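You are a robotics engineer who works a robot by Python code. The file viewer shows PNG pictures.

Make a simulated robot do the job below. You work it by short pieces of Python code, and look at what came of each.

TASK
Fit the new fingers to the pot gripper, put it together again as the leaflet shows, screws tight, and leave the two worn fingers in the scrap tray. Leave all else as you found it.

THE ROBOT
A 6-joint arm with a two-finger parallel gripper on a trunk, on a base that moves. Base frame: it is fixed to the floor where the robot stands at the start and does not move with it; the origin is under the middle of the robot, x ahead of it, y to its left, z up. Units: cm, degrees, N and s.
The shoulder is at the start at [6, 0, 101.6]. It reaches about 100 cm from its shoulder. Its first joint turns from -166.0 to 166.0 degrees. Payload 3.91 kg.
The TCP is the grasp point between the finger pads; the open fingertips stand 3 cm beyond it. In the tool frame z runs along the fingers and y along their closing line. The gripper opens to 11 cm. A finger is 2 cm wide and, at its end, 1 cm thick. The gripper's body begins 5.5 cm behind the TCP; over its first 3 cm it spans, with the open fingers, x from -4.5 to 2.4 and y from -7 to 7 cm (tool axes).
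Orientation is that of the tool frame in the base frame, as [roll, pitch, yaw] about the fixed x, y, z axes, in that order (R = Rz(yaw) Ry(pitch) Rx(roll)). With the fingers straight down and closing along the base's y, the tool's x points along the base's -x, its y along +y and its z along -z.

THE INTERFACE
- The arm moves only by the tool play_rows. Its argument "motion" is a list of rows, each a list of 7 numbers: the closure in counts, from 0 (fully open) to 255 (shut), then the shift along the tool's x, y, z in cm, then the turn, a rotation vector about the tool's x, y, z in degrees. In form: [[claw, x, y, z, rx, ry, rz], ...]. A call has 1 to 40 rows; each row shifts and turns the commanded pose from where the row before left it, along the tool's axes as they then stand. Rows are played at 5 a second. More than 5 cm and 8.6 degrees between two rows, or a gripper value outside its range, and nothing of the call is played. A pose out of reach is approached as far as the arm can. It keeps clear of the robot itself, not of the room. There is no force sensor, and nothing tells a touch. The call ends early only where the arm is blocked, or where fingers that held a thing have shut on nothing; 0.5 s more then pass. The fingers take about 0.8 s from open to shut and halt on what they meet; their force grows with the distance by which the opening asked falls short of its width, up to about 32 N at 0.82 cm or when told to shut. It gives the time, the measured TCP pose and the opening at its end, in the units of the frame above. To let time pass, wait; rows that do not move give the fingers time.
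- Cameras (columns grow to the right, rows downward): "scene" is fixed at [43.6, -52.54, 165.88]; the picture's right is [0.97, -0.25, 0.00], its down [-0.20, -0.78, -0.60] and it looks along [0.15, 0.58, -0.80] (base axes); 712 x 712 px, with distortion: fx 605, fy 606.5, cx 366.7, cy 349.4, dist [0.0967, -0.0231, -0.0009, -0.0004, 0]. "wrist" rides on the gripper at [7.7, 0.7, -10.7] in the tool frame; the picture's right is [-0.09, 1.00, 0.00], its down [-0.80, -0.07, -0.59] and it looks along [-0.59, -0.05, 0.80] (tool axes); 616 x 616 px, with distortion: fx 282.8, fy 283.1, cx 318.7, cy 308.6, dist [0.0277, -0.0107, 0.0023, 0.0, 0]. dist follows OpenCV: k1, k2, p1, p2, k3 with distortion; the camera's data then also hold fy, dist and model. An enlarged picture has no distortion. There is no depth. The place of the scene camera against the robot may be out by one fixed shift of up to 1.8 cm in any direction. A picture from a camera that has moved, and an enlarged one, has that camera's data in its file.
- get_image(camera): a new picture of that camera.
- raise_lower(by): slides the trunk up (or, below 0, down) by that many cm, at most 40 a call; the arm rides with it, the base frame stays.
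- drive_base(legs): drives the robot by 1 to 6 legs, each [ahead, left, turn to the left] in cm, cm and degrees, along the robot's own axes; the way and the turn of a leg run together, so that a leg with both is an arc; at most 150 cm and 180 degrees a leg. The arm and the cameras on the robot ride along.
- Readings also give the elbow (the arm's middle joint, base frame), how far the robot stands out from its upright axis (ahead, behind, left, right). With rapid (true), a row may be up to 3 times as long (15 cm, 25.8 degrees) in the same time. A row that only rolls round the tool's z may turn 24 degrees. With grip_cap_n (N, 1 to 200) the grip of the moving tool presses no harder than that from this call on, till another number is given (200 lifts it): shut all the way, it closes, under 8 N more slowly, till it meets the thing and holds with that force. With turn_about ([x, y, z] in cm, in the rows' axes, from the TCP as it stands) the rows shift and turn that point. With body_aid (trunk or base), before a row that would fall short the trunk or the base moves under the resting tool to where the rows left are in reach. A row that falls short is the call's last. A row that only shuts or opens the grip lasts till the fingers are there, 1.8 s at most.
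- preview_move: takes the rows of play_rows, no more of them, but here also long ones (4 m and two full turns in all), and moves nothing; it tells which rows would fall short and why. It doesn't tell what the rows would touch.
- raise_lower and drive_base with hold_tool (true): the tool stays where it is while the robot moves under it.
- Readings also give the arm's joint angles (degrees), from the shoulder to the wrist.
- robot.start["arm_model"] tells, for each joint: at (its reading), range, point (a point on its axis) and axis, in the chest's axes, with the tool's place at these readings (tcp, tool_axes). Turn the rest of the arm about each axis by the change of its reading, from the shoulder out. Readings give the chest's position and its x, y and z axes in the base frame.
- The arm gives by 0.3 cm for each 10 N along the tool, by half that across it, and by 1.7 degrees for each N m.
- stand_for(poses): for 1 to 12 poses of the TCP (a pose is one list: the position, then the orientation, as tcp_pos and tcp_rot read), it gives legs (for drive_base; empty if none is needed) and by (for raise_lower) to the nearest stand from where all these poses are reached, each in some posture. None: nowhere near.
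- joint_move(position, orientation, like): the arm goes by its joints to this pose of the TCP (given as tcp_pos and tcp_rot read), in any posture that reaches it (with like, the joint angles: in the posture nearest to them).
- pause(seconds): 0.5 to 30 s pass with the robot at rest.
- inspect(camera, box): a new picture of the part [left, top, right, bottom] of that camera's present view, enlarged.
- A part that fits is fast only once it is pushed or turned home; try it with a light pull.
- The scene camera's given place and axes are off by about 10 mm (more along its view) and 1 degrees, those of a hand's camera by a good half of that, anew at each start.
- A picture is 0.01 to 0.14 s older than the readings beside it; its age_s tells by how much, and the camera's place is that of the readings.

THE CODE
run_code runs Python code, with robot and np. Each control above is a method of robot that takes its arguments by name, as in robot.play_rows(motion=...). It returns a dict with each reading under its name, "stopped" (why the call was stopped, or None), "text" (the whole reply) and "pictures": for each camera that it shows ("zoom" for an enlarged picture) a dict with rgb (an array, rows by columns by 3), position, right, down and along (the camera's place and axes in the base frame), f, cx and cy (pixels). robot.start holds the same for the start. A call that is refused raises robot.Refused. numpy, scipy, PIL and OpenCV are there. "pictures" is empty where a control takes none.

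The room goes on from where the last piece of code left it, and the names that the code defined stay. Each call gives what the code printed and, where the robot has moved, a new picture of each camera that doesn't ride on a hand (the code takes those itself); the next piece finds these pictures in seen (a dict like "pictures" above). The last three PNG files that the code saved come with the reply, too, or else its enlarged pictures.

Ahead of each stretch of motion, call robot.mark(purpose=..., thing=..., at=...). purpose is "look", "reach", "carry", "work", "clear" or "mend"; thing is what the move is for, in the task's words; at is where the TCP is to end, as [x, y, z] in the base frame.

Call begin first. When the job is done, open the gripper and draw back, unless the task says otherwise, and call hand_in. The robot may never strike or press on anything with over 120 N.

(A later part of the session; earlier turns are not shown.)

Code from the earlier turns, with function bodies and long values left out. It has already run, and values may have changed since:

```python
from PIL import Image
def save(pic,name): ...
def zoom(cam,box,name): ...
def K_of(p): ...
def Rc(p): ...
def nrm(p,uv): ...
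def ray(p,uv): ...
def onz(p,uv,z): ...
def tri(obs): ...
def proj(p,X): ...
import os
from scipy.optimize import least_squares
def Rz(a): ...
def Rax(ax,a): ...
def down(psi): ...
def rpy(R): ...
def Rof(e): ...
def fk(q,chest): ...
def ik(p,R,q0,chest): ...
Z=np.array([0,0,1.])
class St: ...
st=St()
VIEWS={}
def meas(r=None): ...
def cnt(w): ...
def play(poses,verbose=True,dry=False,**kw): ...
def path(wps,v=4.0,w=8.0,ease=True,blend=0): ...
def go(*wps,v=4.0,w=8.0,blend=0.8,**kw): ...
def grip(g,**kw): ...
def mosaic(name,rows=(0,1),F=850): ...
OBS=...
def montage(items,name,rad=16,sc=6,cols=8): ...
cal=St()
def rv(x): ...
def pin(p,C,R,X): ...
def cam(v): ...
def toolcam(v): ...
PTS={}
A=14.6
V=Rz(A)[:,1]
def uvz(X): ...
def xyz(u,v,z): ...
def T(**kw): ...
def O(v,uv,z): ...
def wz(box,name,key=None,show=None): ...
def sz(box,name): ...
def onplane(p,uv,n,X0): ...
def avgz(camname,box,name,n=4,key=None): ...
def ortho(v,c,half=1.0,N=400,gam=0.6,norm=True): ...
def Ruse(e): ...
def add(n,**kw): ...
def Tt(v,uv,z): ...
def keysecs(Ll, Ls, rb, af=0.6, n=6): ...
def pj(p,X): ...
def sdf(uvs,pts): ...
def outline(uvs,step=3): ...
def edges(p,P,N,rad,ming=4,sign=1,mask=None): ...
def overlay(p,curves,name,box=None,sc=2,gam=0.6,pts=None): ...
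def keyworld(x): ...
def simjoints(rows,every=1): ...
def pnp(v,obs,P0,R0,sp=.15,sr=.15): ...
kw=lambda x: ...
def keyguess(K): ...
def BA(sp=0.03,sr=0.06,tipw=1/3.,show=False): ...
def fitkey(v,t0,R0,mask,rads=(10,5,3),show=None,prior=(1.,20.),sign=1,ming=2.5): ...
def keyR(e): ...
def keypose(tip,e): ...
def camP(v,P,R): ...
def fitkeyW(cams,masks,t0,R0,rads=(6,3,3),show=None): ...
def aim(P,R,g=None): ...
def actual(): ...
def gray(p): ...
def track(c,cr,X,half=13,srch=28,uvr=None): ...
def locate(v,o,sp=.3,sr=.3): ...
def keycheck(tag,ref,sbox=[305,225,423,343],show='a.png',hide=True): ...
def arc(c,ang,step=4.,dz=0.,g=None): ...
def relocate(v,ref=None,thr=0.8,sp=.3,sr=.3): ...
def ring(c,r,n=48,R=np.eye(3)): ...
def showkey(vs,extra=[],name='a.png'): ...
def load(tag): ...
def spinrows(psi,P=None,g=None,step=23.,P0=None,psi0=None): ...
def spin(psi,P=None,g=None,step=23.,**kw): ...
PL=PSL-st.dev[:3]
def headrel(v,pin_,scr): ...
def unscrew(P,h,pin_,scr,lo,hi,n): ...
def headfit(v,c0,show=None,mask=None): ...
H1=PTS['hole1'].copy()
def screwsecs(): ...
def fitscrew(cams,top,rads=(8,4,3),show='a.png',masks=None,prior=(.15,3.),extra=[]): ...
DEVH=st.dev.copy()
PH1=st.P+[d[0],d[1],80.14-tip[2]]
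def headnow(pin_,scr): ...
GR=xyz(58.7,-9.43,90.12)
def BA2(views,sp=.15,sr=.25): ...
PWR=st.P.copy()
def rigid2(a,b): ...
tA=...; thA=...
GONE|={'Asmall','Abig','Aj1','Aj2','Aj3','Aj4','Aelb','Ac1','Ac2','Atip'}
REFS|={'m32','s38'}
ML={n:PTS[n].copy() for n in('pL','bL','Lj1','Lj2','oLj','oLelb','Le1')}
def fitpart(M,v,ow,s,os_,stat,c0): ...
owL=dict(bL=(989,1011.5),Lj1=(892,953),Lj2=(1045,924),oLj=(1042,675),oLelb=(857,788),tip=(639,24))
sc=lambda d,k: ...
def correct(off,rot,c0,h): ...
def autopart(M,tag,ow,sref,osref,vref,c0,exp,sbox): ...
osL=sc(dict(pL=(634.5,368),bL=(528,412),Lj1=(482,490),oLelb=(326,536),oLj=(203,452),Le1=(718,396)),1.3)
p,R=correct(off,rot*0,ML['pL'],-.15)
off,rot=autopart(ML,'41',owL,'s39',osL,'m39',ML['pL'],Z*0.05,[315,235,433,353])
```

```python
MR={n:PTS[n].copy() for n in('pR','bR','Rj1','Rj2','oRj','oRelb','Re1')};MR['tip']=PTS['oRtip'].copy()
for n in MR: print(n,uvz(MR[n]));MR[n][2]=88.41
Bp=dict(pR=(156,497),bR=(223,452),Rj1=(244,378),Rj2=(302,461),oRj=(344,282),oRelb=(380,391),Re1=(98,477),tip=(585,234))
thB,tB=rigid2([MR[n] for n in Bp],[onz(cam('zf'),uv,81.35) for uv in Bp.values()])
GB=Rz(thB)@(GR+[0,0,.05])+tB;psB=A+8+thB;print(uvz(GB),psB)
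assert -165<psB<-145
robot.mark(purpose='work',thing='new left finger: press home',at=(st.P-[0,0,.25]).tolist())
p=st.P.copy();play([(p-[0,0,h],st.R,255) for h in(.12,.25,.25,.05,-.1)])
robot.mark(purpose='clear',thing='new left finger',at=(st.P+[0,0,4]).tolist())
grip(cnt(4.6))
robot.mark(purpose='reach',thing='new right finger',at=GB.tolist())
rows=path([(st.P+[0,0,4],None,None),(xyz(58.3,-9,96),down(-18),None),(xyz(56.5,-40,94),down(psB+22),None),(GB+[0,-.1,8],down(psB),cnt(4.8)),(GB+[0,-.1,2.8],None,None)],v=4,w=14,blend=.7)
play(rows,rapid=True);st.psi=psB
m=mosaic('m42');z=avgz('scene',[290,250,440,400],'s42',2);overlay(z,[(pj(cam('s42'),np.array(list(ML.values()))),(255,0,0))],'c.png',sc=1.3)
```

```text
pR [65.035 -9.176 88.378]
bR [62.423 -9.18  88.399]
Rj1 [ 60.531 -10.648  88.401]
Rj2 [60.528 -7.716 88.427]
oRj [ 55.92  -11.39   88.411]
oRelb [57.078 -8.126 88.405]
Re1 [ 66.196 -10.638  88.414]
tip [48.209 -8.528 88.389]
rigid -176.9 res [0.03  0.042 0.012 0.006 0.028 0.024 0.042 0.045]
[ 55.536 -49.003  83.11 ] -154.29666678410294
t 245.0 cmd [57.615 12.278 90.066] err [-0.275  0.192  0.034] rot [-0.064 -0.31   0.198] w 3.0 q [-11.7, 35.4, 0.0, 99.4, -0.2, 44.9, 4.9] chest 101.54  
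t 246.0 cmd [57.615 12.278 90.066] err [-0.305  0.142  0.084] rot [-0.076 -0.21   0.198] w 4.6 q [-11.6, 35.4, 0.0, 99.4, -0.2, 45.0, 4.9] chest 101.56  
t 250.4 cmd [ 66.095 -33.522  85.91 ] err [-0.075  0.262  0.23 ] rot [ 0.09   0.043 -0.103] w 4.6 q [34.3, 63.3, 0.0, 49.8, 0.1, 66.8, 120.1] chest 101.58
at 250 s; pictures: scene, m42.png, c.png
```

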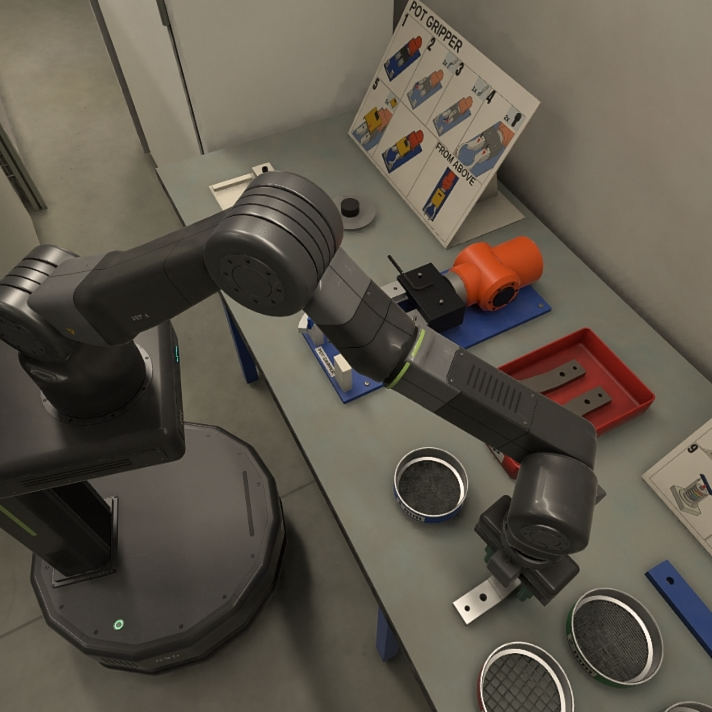

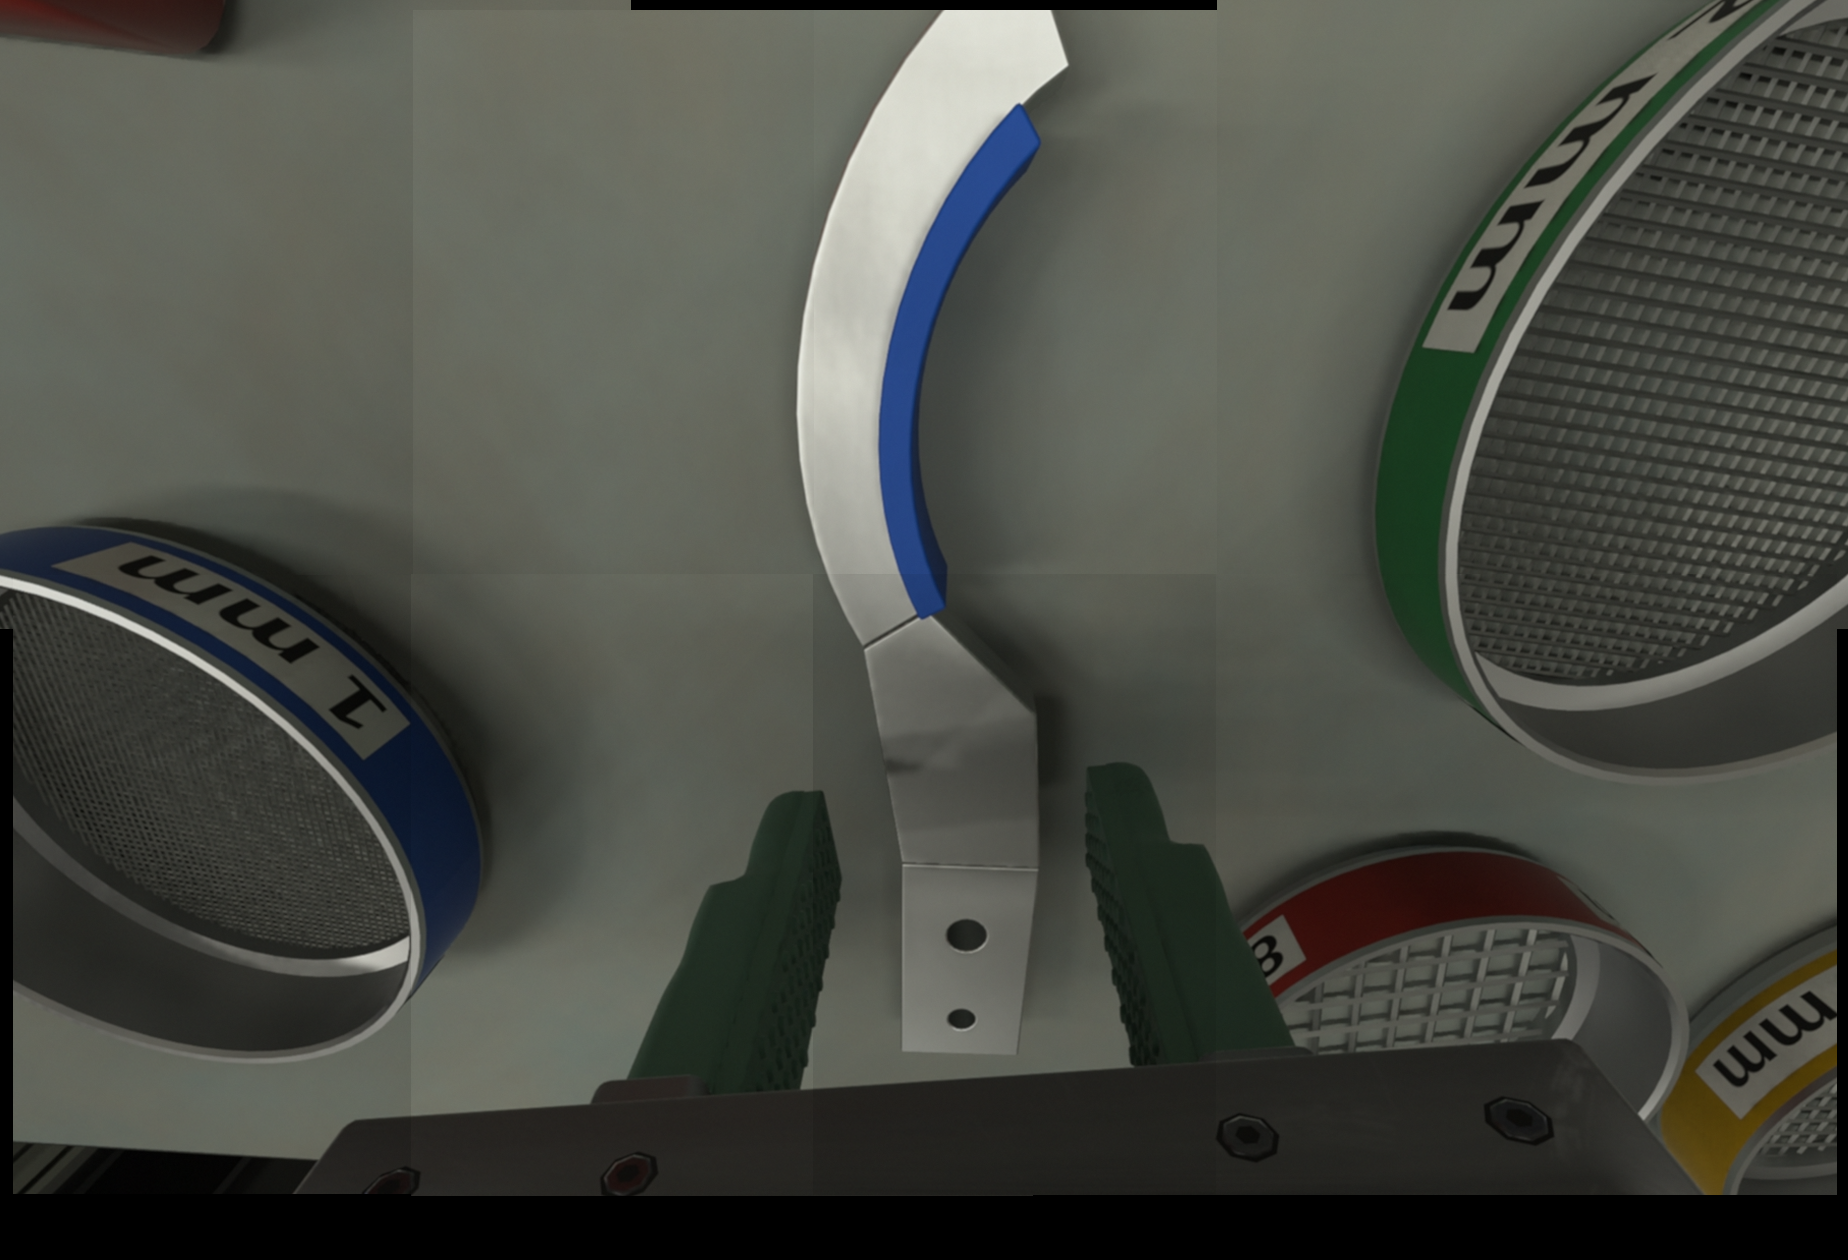

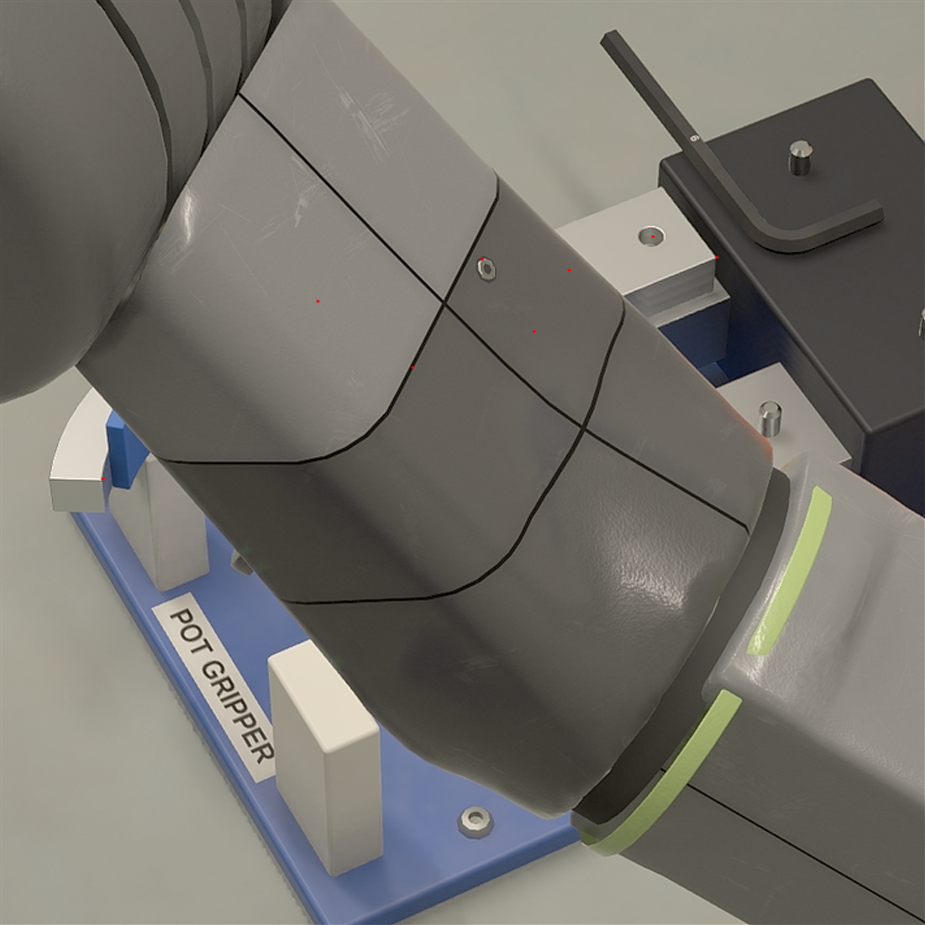

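```python
o42=dict(pR=(961.5,1019),bR=(966.5,935.5),Rj1=(902,864),Rj2=(1039,869),oRj=(864,648),oRelb=(1035,714),Re1=(903,1051),tip=(1069,65))
for n in o42: PTS['B'+n]=Rz(thB)@MR[n]+tB;OBS['B'+n]={}
st.dev=np.array([0,.15,.15,0,0,0]);locate('m42',{'B'+n:uv for n,uv in o42.items()},sr=.15);GONE|={'B'+n for n in o42}|{'Bbig','Bc1'}
assert np.abs(st.dev).max()<.6
go((GB-st.dev[:3],None,None),v=1.2)
grip(255)
robot.mark(purpose='carry',thing='new right finger onto the right jaw',at=GR.tolist())
PW=PWR+xyz(.1,.1,0)
rows=path([(st.P+[0,0,4],None,None),(st.P+[0,0,9],down(psB+8),None),(xyz(57,-33,96),down(-75),None),(PW+xyz(0,-2,5.5),down(A),None),(PW+[0,0,3.5],down(A+8),None),(PW+[0,0,1.6],None,None)],v=3.5,w=11,blend=.7)
play(rows,rapid=True);st.psi=A+8
m=mosaic('m43');st.dev=cal.dev['m34'].copy()
z=avgz('scene',[325,260,443,378],'s43',3);overlay(z,[],'c.png',sc=1.3)
```

```text
locate m42 8 pts rms 0.92 dev [0.179 0.257 0.132 0.002 0.015 0.021]
t 251.9 cmd [ 65.916 -33.679  82.978] err [-0.216  0.079  0.112] rot [ 0.09   0.043 -0.103] w 4.6 q [34.6, 65.6, 0.0, 50.3, 0.1, 64.1, 119.8] chest 101.58  
t 253.0 cmd [ 65.916 -33.679  82.978] err [-0.236  0.049  0.092] rot [ 0.087 -0.18  -0.103] w 2.99 q [34.6, 65.5, 0.0, 50.4, 0.2, 63.9, 119.7] chest 101.58  
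t 258.2 cmd [59.368  5.526 91.527] err [-0.128  0.244  0.073] rot [ 0.185  0.077 -0.   ] w 3.0 q [-2.7, 35.6, 0.0, 95.3, 0.1, 49.1, -19.9] chest 101.61
at 258 s; pictures: scene, m43.png, c.png
```

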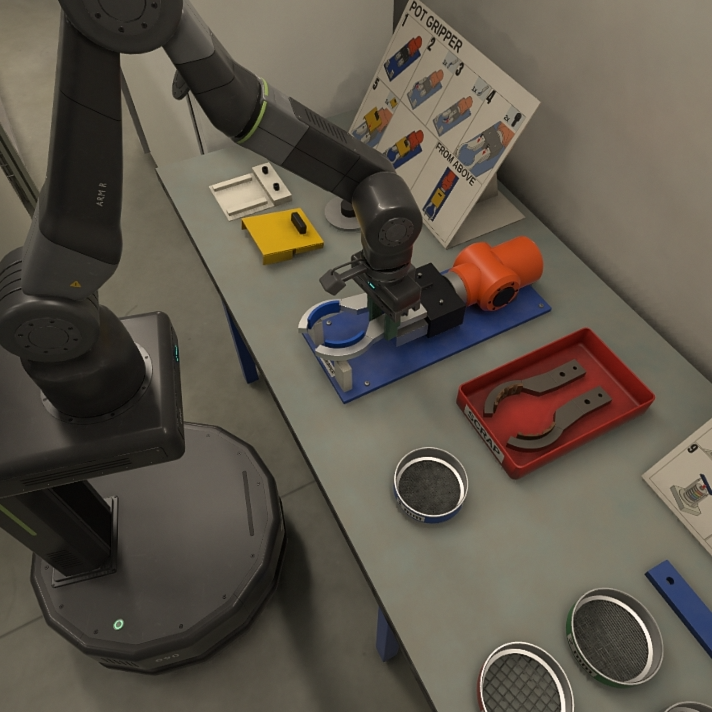

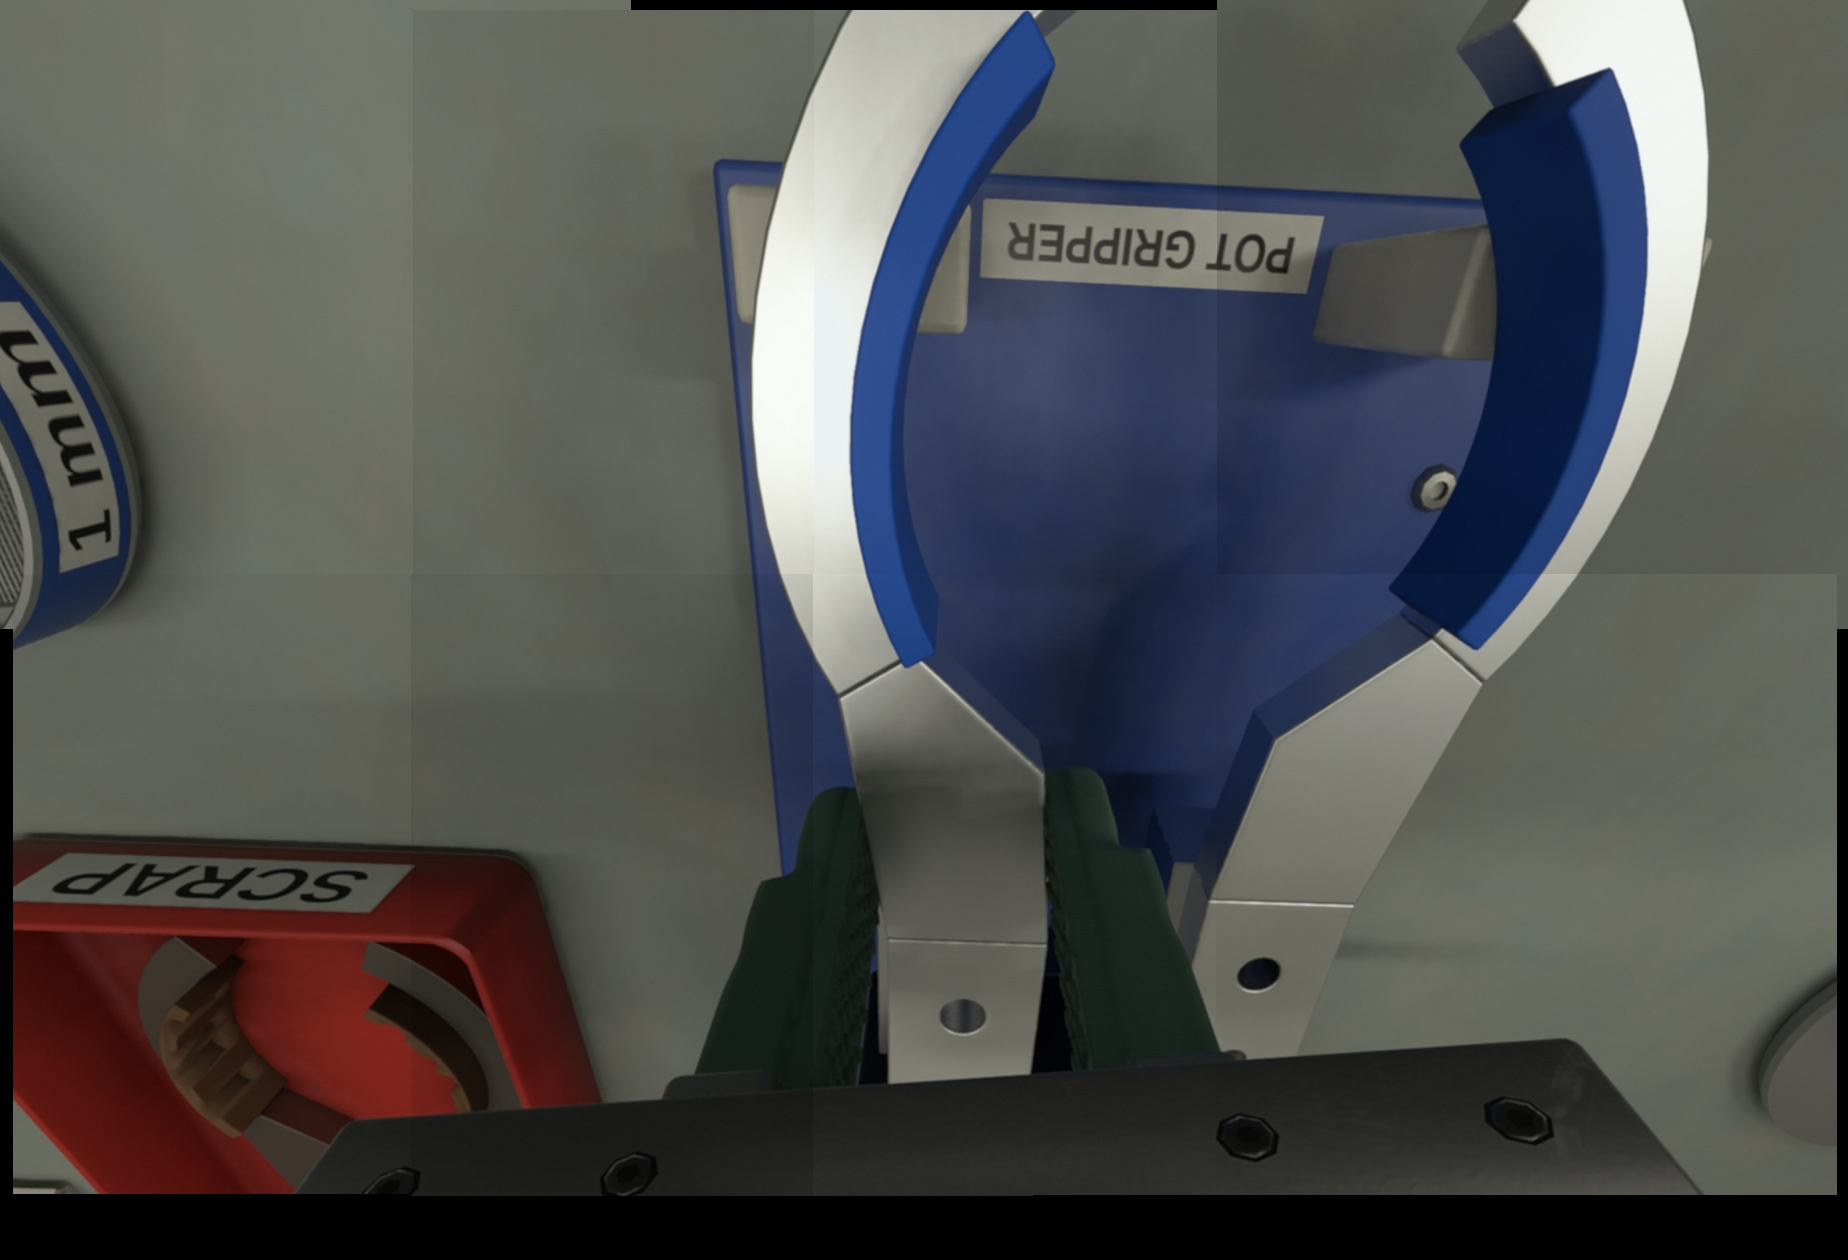

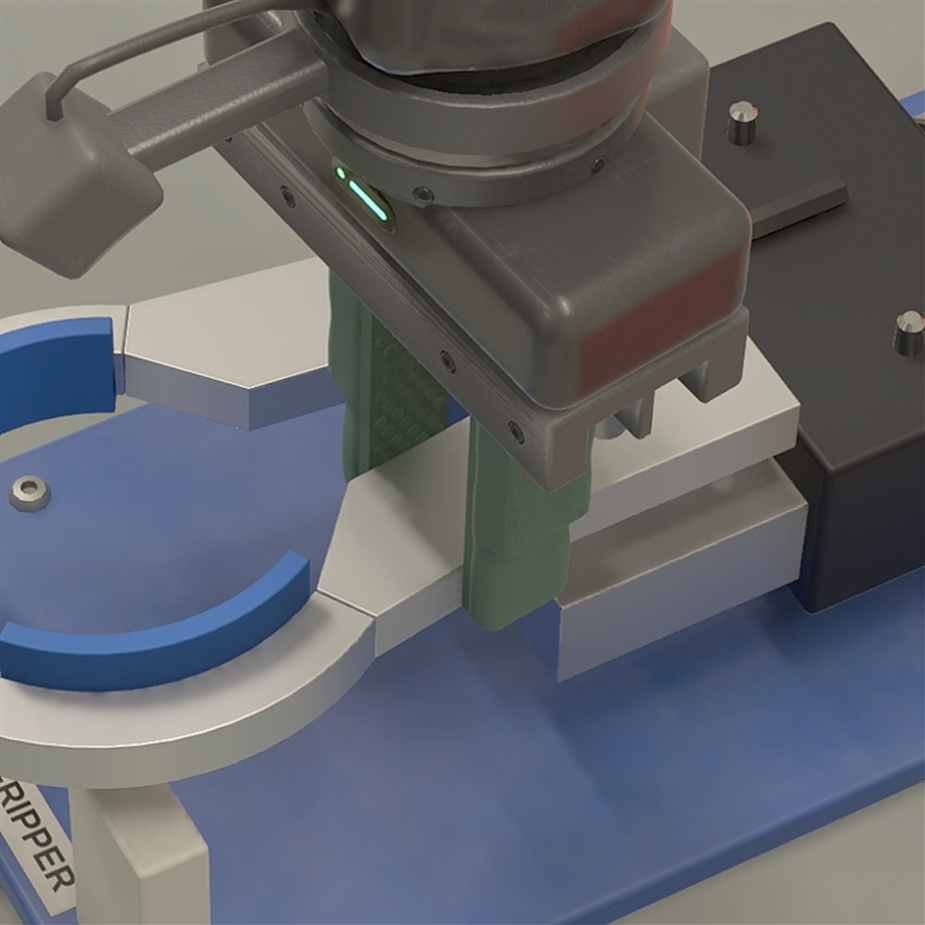

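```python
for n in ML: PTS['n'+n]=ML[n].copy();OBS['n'+n]={}
owR=dict(bR=(963,1016.5),Rj1=(888,938),Rj2=(1047,943),oRj=(839,696),oRelb=(1044,772))
osR=sc(dict(Re1=(800,404),oRj=(378,616),oRelb=(349,481)),1.3)
off,rot=fitpart(MR,'m43',owR,'s43',osR,dict(lab1=(1324,216),lab2=(1307,293),lab3=(984,198),lab4=(980,277),boltFL=(1439,490),scr1=(415,865),scr3=(372,912),
 nbL=(1259,974.5),nLj1=(1210,900),nLj2=(1355,905),noLj=(1484,683),noLelb=(1276,740),ntip=(1513,20)),MR['pR']);REFS.add('m43')
assert np.linalg.norm(off[:2])<.4 and abs(rot[2])<1.5
p,R=correct(off,rot,MR['pR'],1.05)
go((p,R,None),v=.5)
off,rot=autopart(MR,'44',owR,'s43',osR,'m43',MR['pR'],Z*1.0,[325,260,443,378])
```

```text
res {'lab1': 0.9, 'lab2': 0.5, 'lab3': 0.4, 'lab4': 0.7, 'boltFL': 0.2, 'scr1': 1.6, 'scr3': 2.8, 'nbL': 1.1, 'nLj1': 0.5, 'nLj2': 0.2, 'noLj': 1.8, 'noLelb': 0.9, 'ntip': 0.4, 'bR': 0.5, 'Rj1': 0.9, 'Rj2': 0.5, 'oRj': 0.3, 'oRelb': 1.2, 's:Re1': 0.5, 's:oRj': 2.2, 's:oRelb': 1.1}
dev [-0.069  0.253  0.064 -0.202  0.173  0.037] 
part offset at ref [0.112 0.051 1.467] rot [ 0.014 -0.003 -0.039] sd [0.016 0.024 0.033 0.308 0.217 0.153]
t 259.1 cmd [59.274  5.444 91.11 ] err [-0.314  0.096  0.06 ] rot [ 0.185  0.077 -0.039] w 3.0 q [-2.5, 36.0, 0.0, 95.6, 0.1, 48.4, -20.1] chest 101.61  
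res {'boltFL': 0.5, 'lab1': 1.5, 'lab2': 0.2, 'lab3': 0.2, 'lab4': 1.3, 'scr1': 1.3, 'scr3': 3.5, 'nbL': 1.6, 'nLj1': 0.2, 'nLj2': 0.7, 'noLj': 2.2, 'noLelb': 0.5, 'bR': 0.3, 'Rj1': 0.8, 'Rj2': 0.4, 'oRj': 0.3, 'oRelb': 1.2, 's:Re1': 0.3, 's:oRj': 2.4, 's:oRelb': 0.7}
dev [-0.039  0.158  0.082 -0.175  0.188  0.081] 
part offset at ref [-0.007 -0.095  1.091] rot [-0.116  0.059  0.014] sd [0.017 0.029 0.037 0.325 0.219 0.152]
at 259 s; pictures: scene, c.png
```

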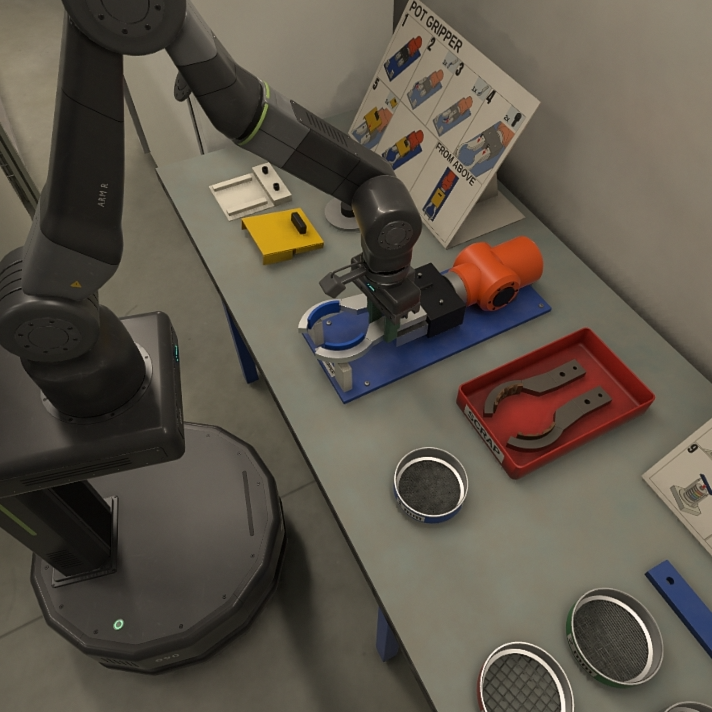

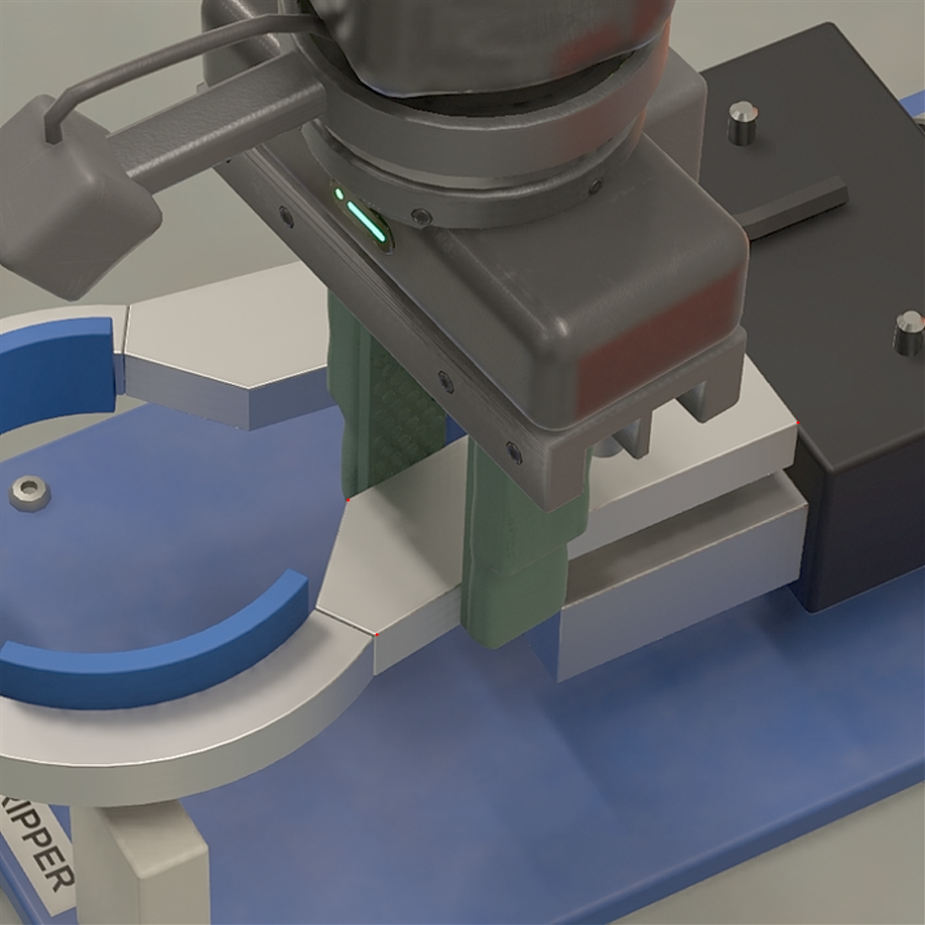

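```python
p=st.P+V*.04
play([(p-[0,0,h],st.R,255) for h in(.1,.3,.55,.8,1.02,1.17,1.24)])
off,rot=autopart(MR,'45',owR,'s43',osR,'m43',MR['pR'],Z*.05,[325,260,443,378])
```

```text
t 260.6 cmd [59.264  5.483 89.87 ] err [-0.134  0.197  0.21 ] rot [ 0.054  0.131 -0.039] w 3.0 q [-2.6, 37.3, 0.0, 95.9, 0.0, 47.0, -19.9] chest 101.62  
res {'boltFL': 0.9, 'lab1': 1.5, 'lab2': 0.3, 'lab3': 0.2, 'lab4': 0.8, 'scr1': 1.8, 'scr3': 3.3, 'nbL': 0.6, 'nLj1': 0.4, 'nLj2': 0.5, 'noLj': 1.9, 'noLelb': 0.8, 'bR': 0.5, 'Rj1': 0.8, 'Rj2': 0.5, 'oRj': 0.2, 'oRelb': 1.4, 's:Re1': 0.6, 's:oRj': 2.0, 's:oRelb': 0.6}
dev [-0.037  0.175  0.267 -0.188  0.213  0.119] 
part offset at ref [ 0.003 -0.039  0.008] rot [0.03  0.209 0.025] sd [0.015 0.027 0.036 0.313 0.24  0.154]
at 261 s; pictures: scene, c.png
```

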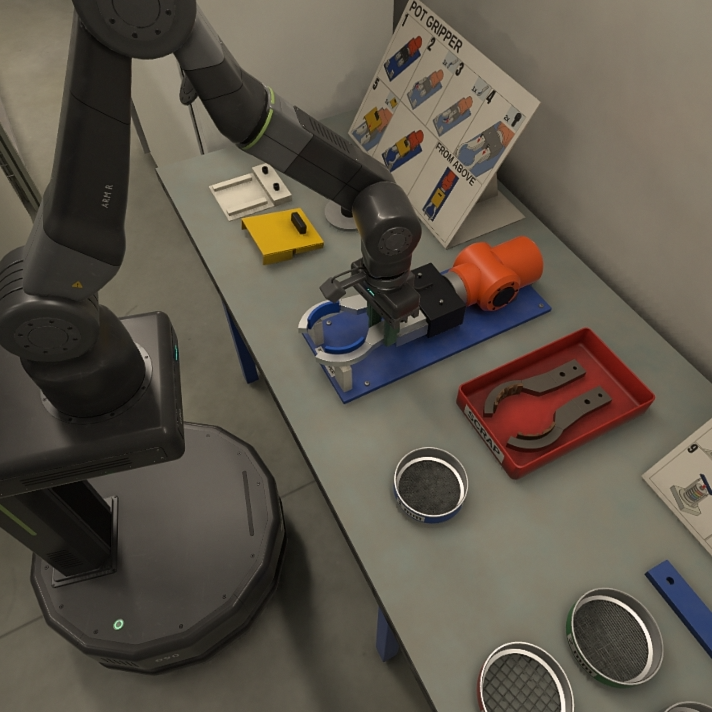

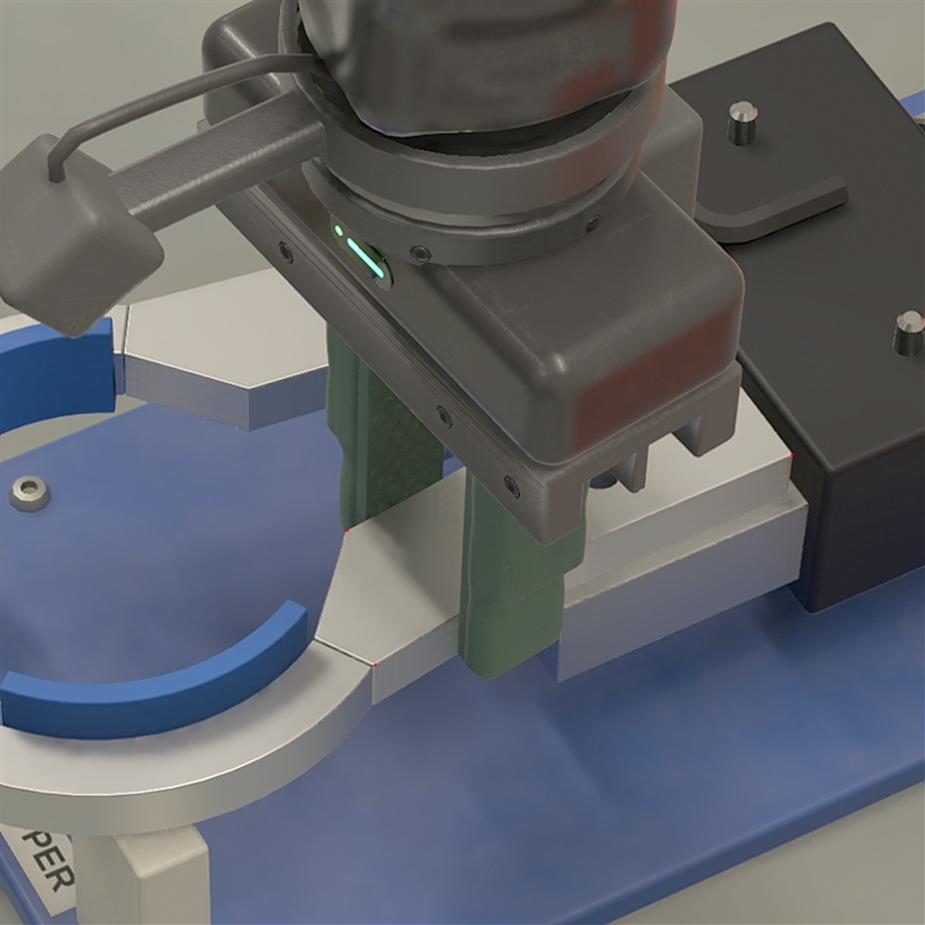

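```python
robot.mark(purpose='work',thing='new right finger: press home',at=(st.P-[0,0,.25]).tolist())
p=st.P.copy();play([(p-[0,0,h],st.R,255) for h in(.12,.25,.25,.05,-.1)])
robot.mark(purpose='clear',thing='new right finger',at=(st.P+[0,0,4]).tolist())
grip(cnt(4.5))
robot.mark(purpose='reach',thing='left screw',at=PH1.tolist())
go((st.P+[0,0,4],None,None),(xyz(58.8,-3,96),down(30),None),(xyz(59.8,38,92.5),down(83),cnt(2.4)),(PH1+[0,0,3.8],down(88),None),(PH1+[0,0,1.6],None,None),grip_cap_n=15);st.psi=88
m=mosaic('m46');st.dev=DEVH.copy();relocate('m46');os.remove('m46.png')
a=avgz('wrist',[265,200,368,303],'h46',2,key='m46');z=avgz('scene',[205,110,323,228],'s46',2)
cs=[cam('h46'),cam('s46')];top=np.r_[H1[:2],83.0]
mk=[(lambda a,c=c:(a-pj(c,top-Z*1.25))@(pj(c,top)-pj(c,top-Z))>0) for c in cs]
t,ax=fitscrew(cs,top,masks=mk,rads=(12,5,3));print(uvz(H1),uvz(actual()[0]))
z=avgz('scene',[290,250,440,400],'s47',2);overlay(z,[(pj(cam('s47'),np.array(list(ML.values())+list(MR.values()))),(255,0,0))],'c.png',sc=1.4)
```

```text
t 261.8 cmd [59.264  5.483 89.97 ] err [-0.134  0.197  0.11 ] rot [ 0.054  0.131 -0.039] w 3.0 q [-2.7, 37.2, 0.0, 95.9, -0.1, 46.9, -19.9] chest 101.6  
t 262.6 cmd [59.264  5.483 89.97 ] err [-0.204  0.267  0.07 ] rot [-0.077  0.185 -0.039] w 4.48 q [-2.7, 37.3, 0.0, 95.9, -0.1, 46.9, -19.8] chest 101.61  
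t 266.6 cmd [46.853 57.455 87.024] err [-0.273  0.205 -0.044] rot [-0.107 -0.196 -0.2  ] w 2.4 q [-62.0, 51.5, 0.0, 73.6, -0.2, 54.9, -25.7] chest 101.63  
locate m46 5 pts rms 0.42 dev [-0.221  0.136 -0.107 -0.057 -0.627 -0.067]
screw rms 0.56 [314, 91] top [59.878 43.945 82.869] tip [59.935 44.098 80.074] tilt [ 3.339 -0.337]
[59.96  44.025 81.588] [59.643 43.977 86.917]
at 267 s; pictures: scene, a.png, c.png
```

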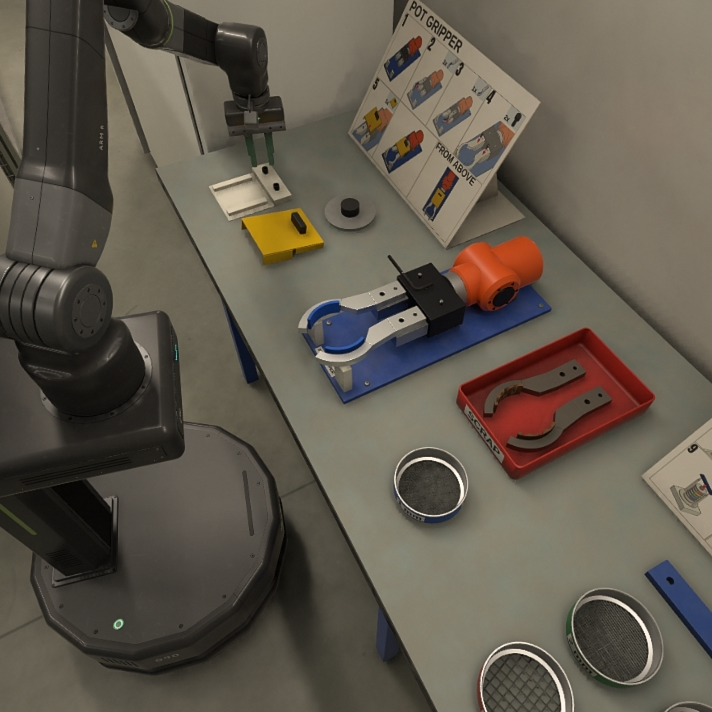

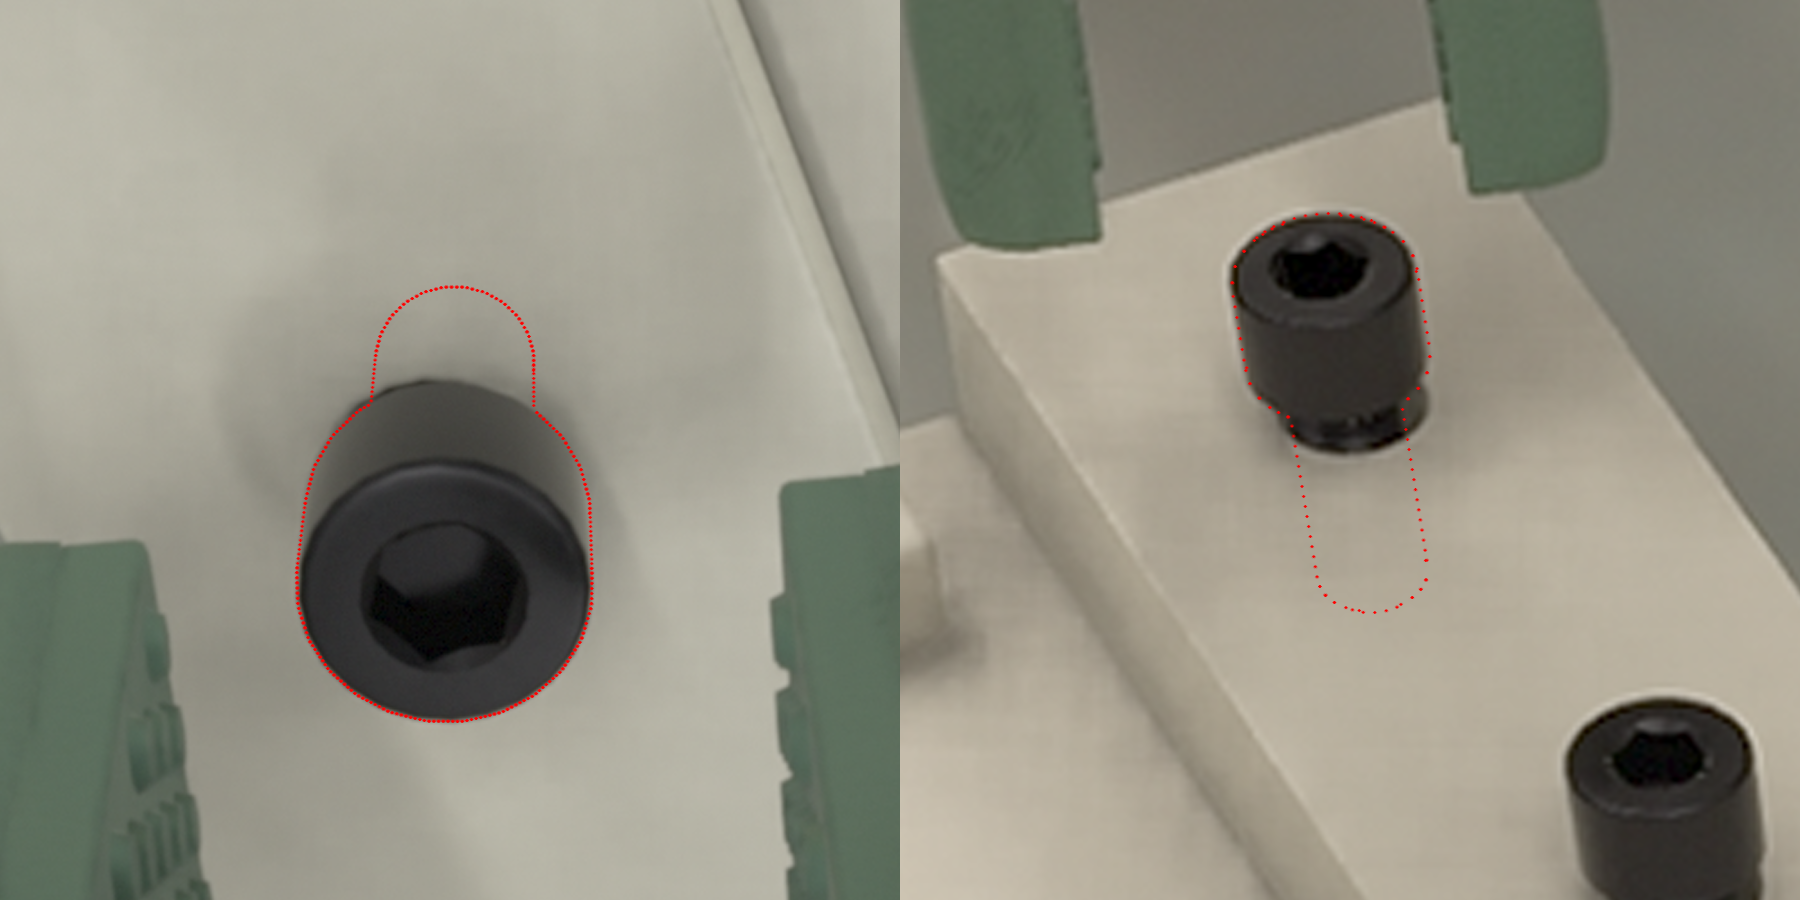

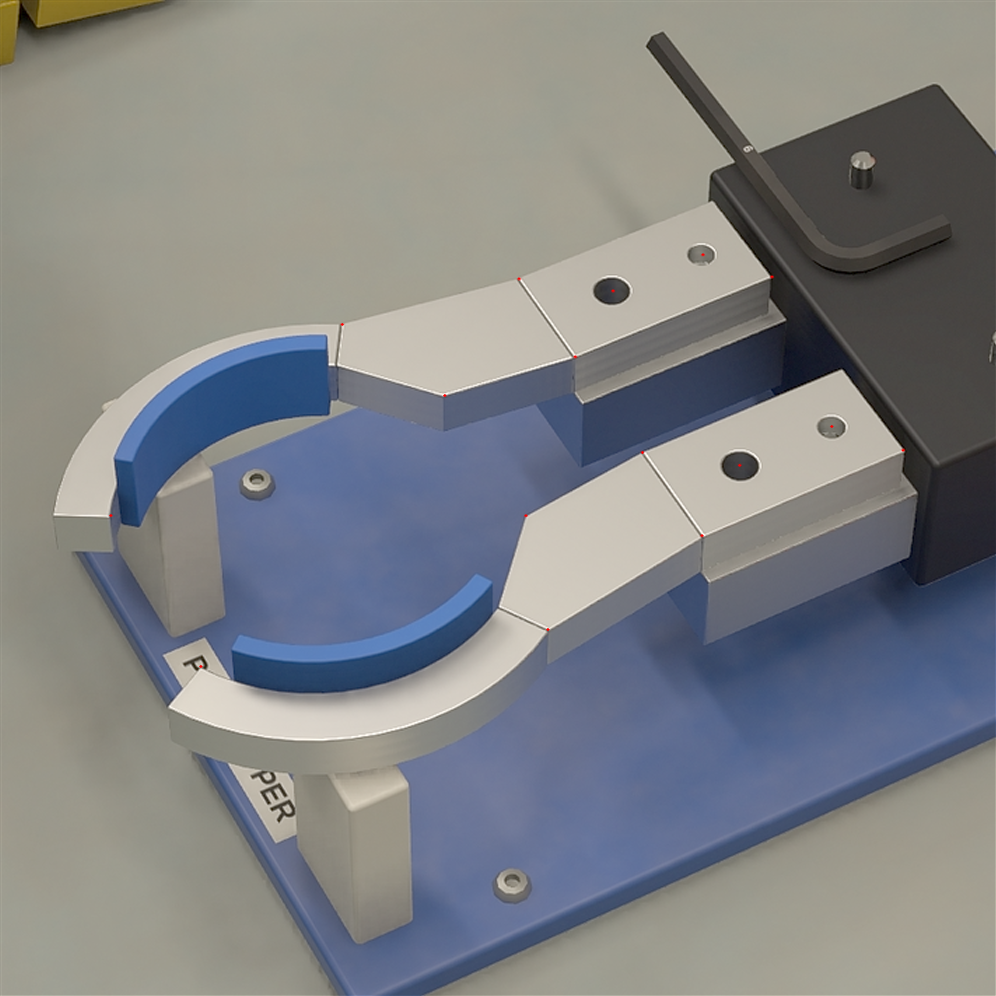

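```python
for n in MR: PTS['r'+n]=MR[n].copy();OBS['r'+n]={}
for pre,M in(('n',ML),('r',MR)):
    for n in M: OBS[pre+n]['s47']=tuple(pj(cam('s47'),M[n])-([1,0] if pre=='n' else 0))
REFS.add('s47')
t,ax=fitscrew(cs,top,masks=mk,rads=(12,5,3),prior=(.15,.3),show=None)
d=t+[0,0,2.1]-actual()[0];print(uvz(d));assert np.linalg.norm(d[:2])<.35
go((st.P+d*[.7,.7,1],None,None),v=.8)
a=avgz('wrist',[265,200,368,303],'h47',1)
grip(255)
b=avgz('wrist',[265,200,368,303],'h48',1);Image.fromarray(np.hstack([overlay(k,[],None,sc=1) for k in(a,b)])).save('b.png')
PIL=np.r_[PL[:2],94.1]
robot.mark(purpose='carry',thing='left screw into the left finger',at=(PL+[0,0,.7]).tolist())
p=st.P.copy();rows=[(p+[0,0,h],st.R,255) for h in(.3,.9,1.8)];play(rows+[r for r in path([(p+[0,0,5],None,None),(xyz(60.3,38,93),down(98),None),(xyz(62,3,97),down(168),None),(PIL+[0,0,1.5],down(179),None),(PIL,None,None)]) if r[0][2]>p[2]+2.2]);st.psi=179
m=mosaic('m49');st.dev=np.array([.05,.1,0,0,0,0.]);relocate('m49')
a=avgz('wrist',[265,200,368,303],'h49',2,key='m49');z=avgz('scene',[325,225,443,343],'s49',2)
Image.fromarray(np.hstack([overlay(a,[],None,sc=712.5/616),overlay(z,[],None,sc=1)])).save('a.png')
```

```text
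screw rms 0.67 [313, 84] top [59.881 43.952 82.869] tip [59.906 44.045 80.071] tilt [ 1.961 -0.023]
[ 0.238 -0.025 -1.948]
t 268.3 cmd [47.019 57.48  85.076] err [-0.229  0.03  -0.096] rot [-0.107 -0.196 -0.2  ] w 2.4 q [-61.8, 53.3, 0.0, 73.7, -0.2, 52.8, -25.8] chest 101.63  
t 269.8 cmd [47.019 57.48  85.076] err [-0.249  0.03  -0.066] rot [-0.303 -0.089 -0.2  ] w 1.23 q [-61.9, 53.4, 0.0, 73.5, -0.3, 53.2, -25.8] chest 101.64  
t 274.5 cmd [61.119 12.915 94.1  ] err [-0.209  0.075 -0.04 ] rot [-0.2    0.004 -0.2  ] w 1.22 q [-11.6, 34.6, 0.0, 91.5, -0.2, 53.8, -167.0] chest 101.69  
  dropped [('nbL', np.float64(6.8)), ('rRe1', np.float64(22.7))]
locate m49 10 pts rms 1.19 dev [ 0.017  0.143  0.076 -0.102 -0.087  0.025]
at 275 s; pictures: scene, b.png, m49.png, a.png
```

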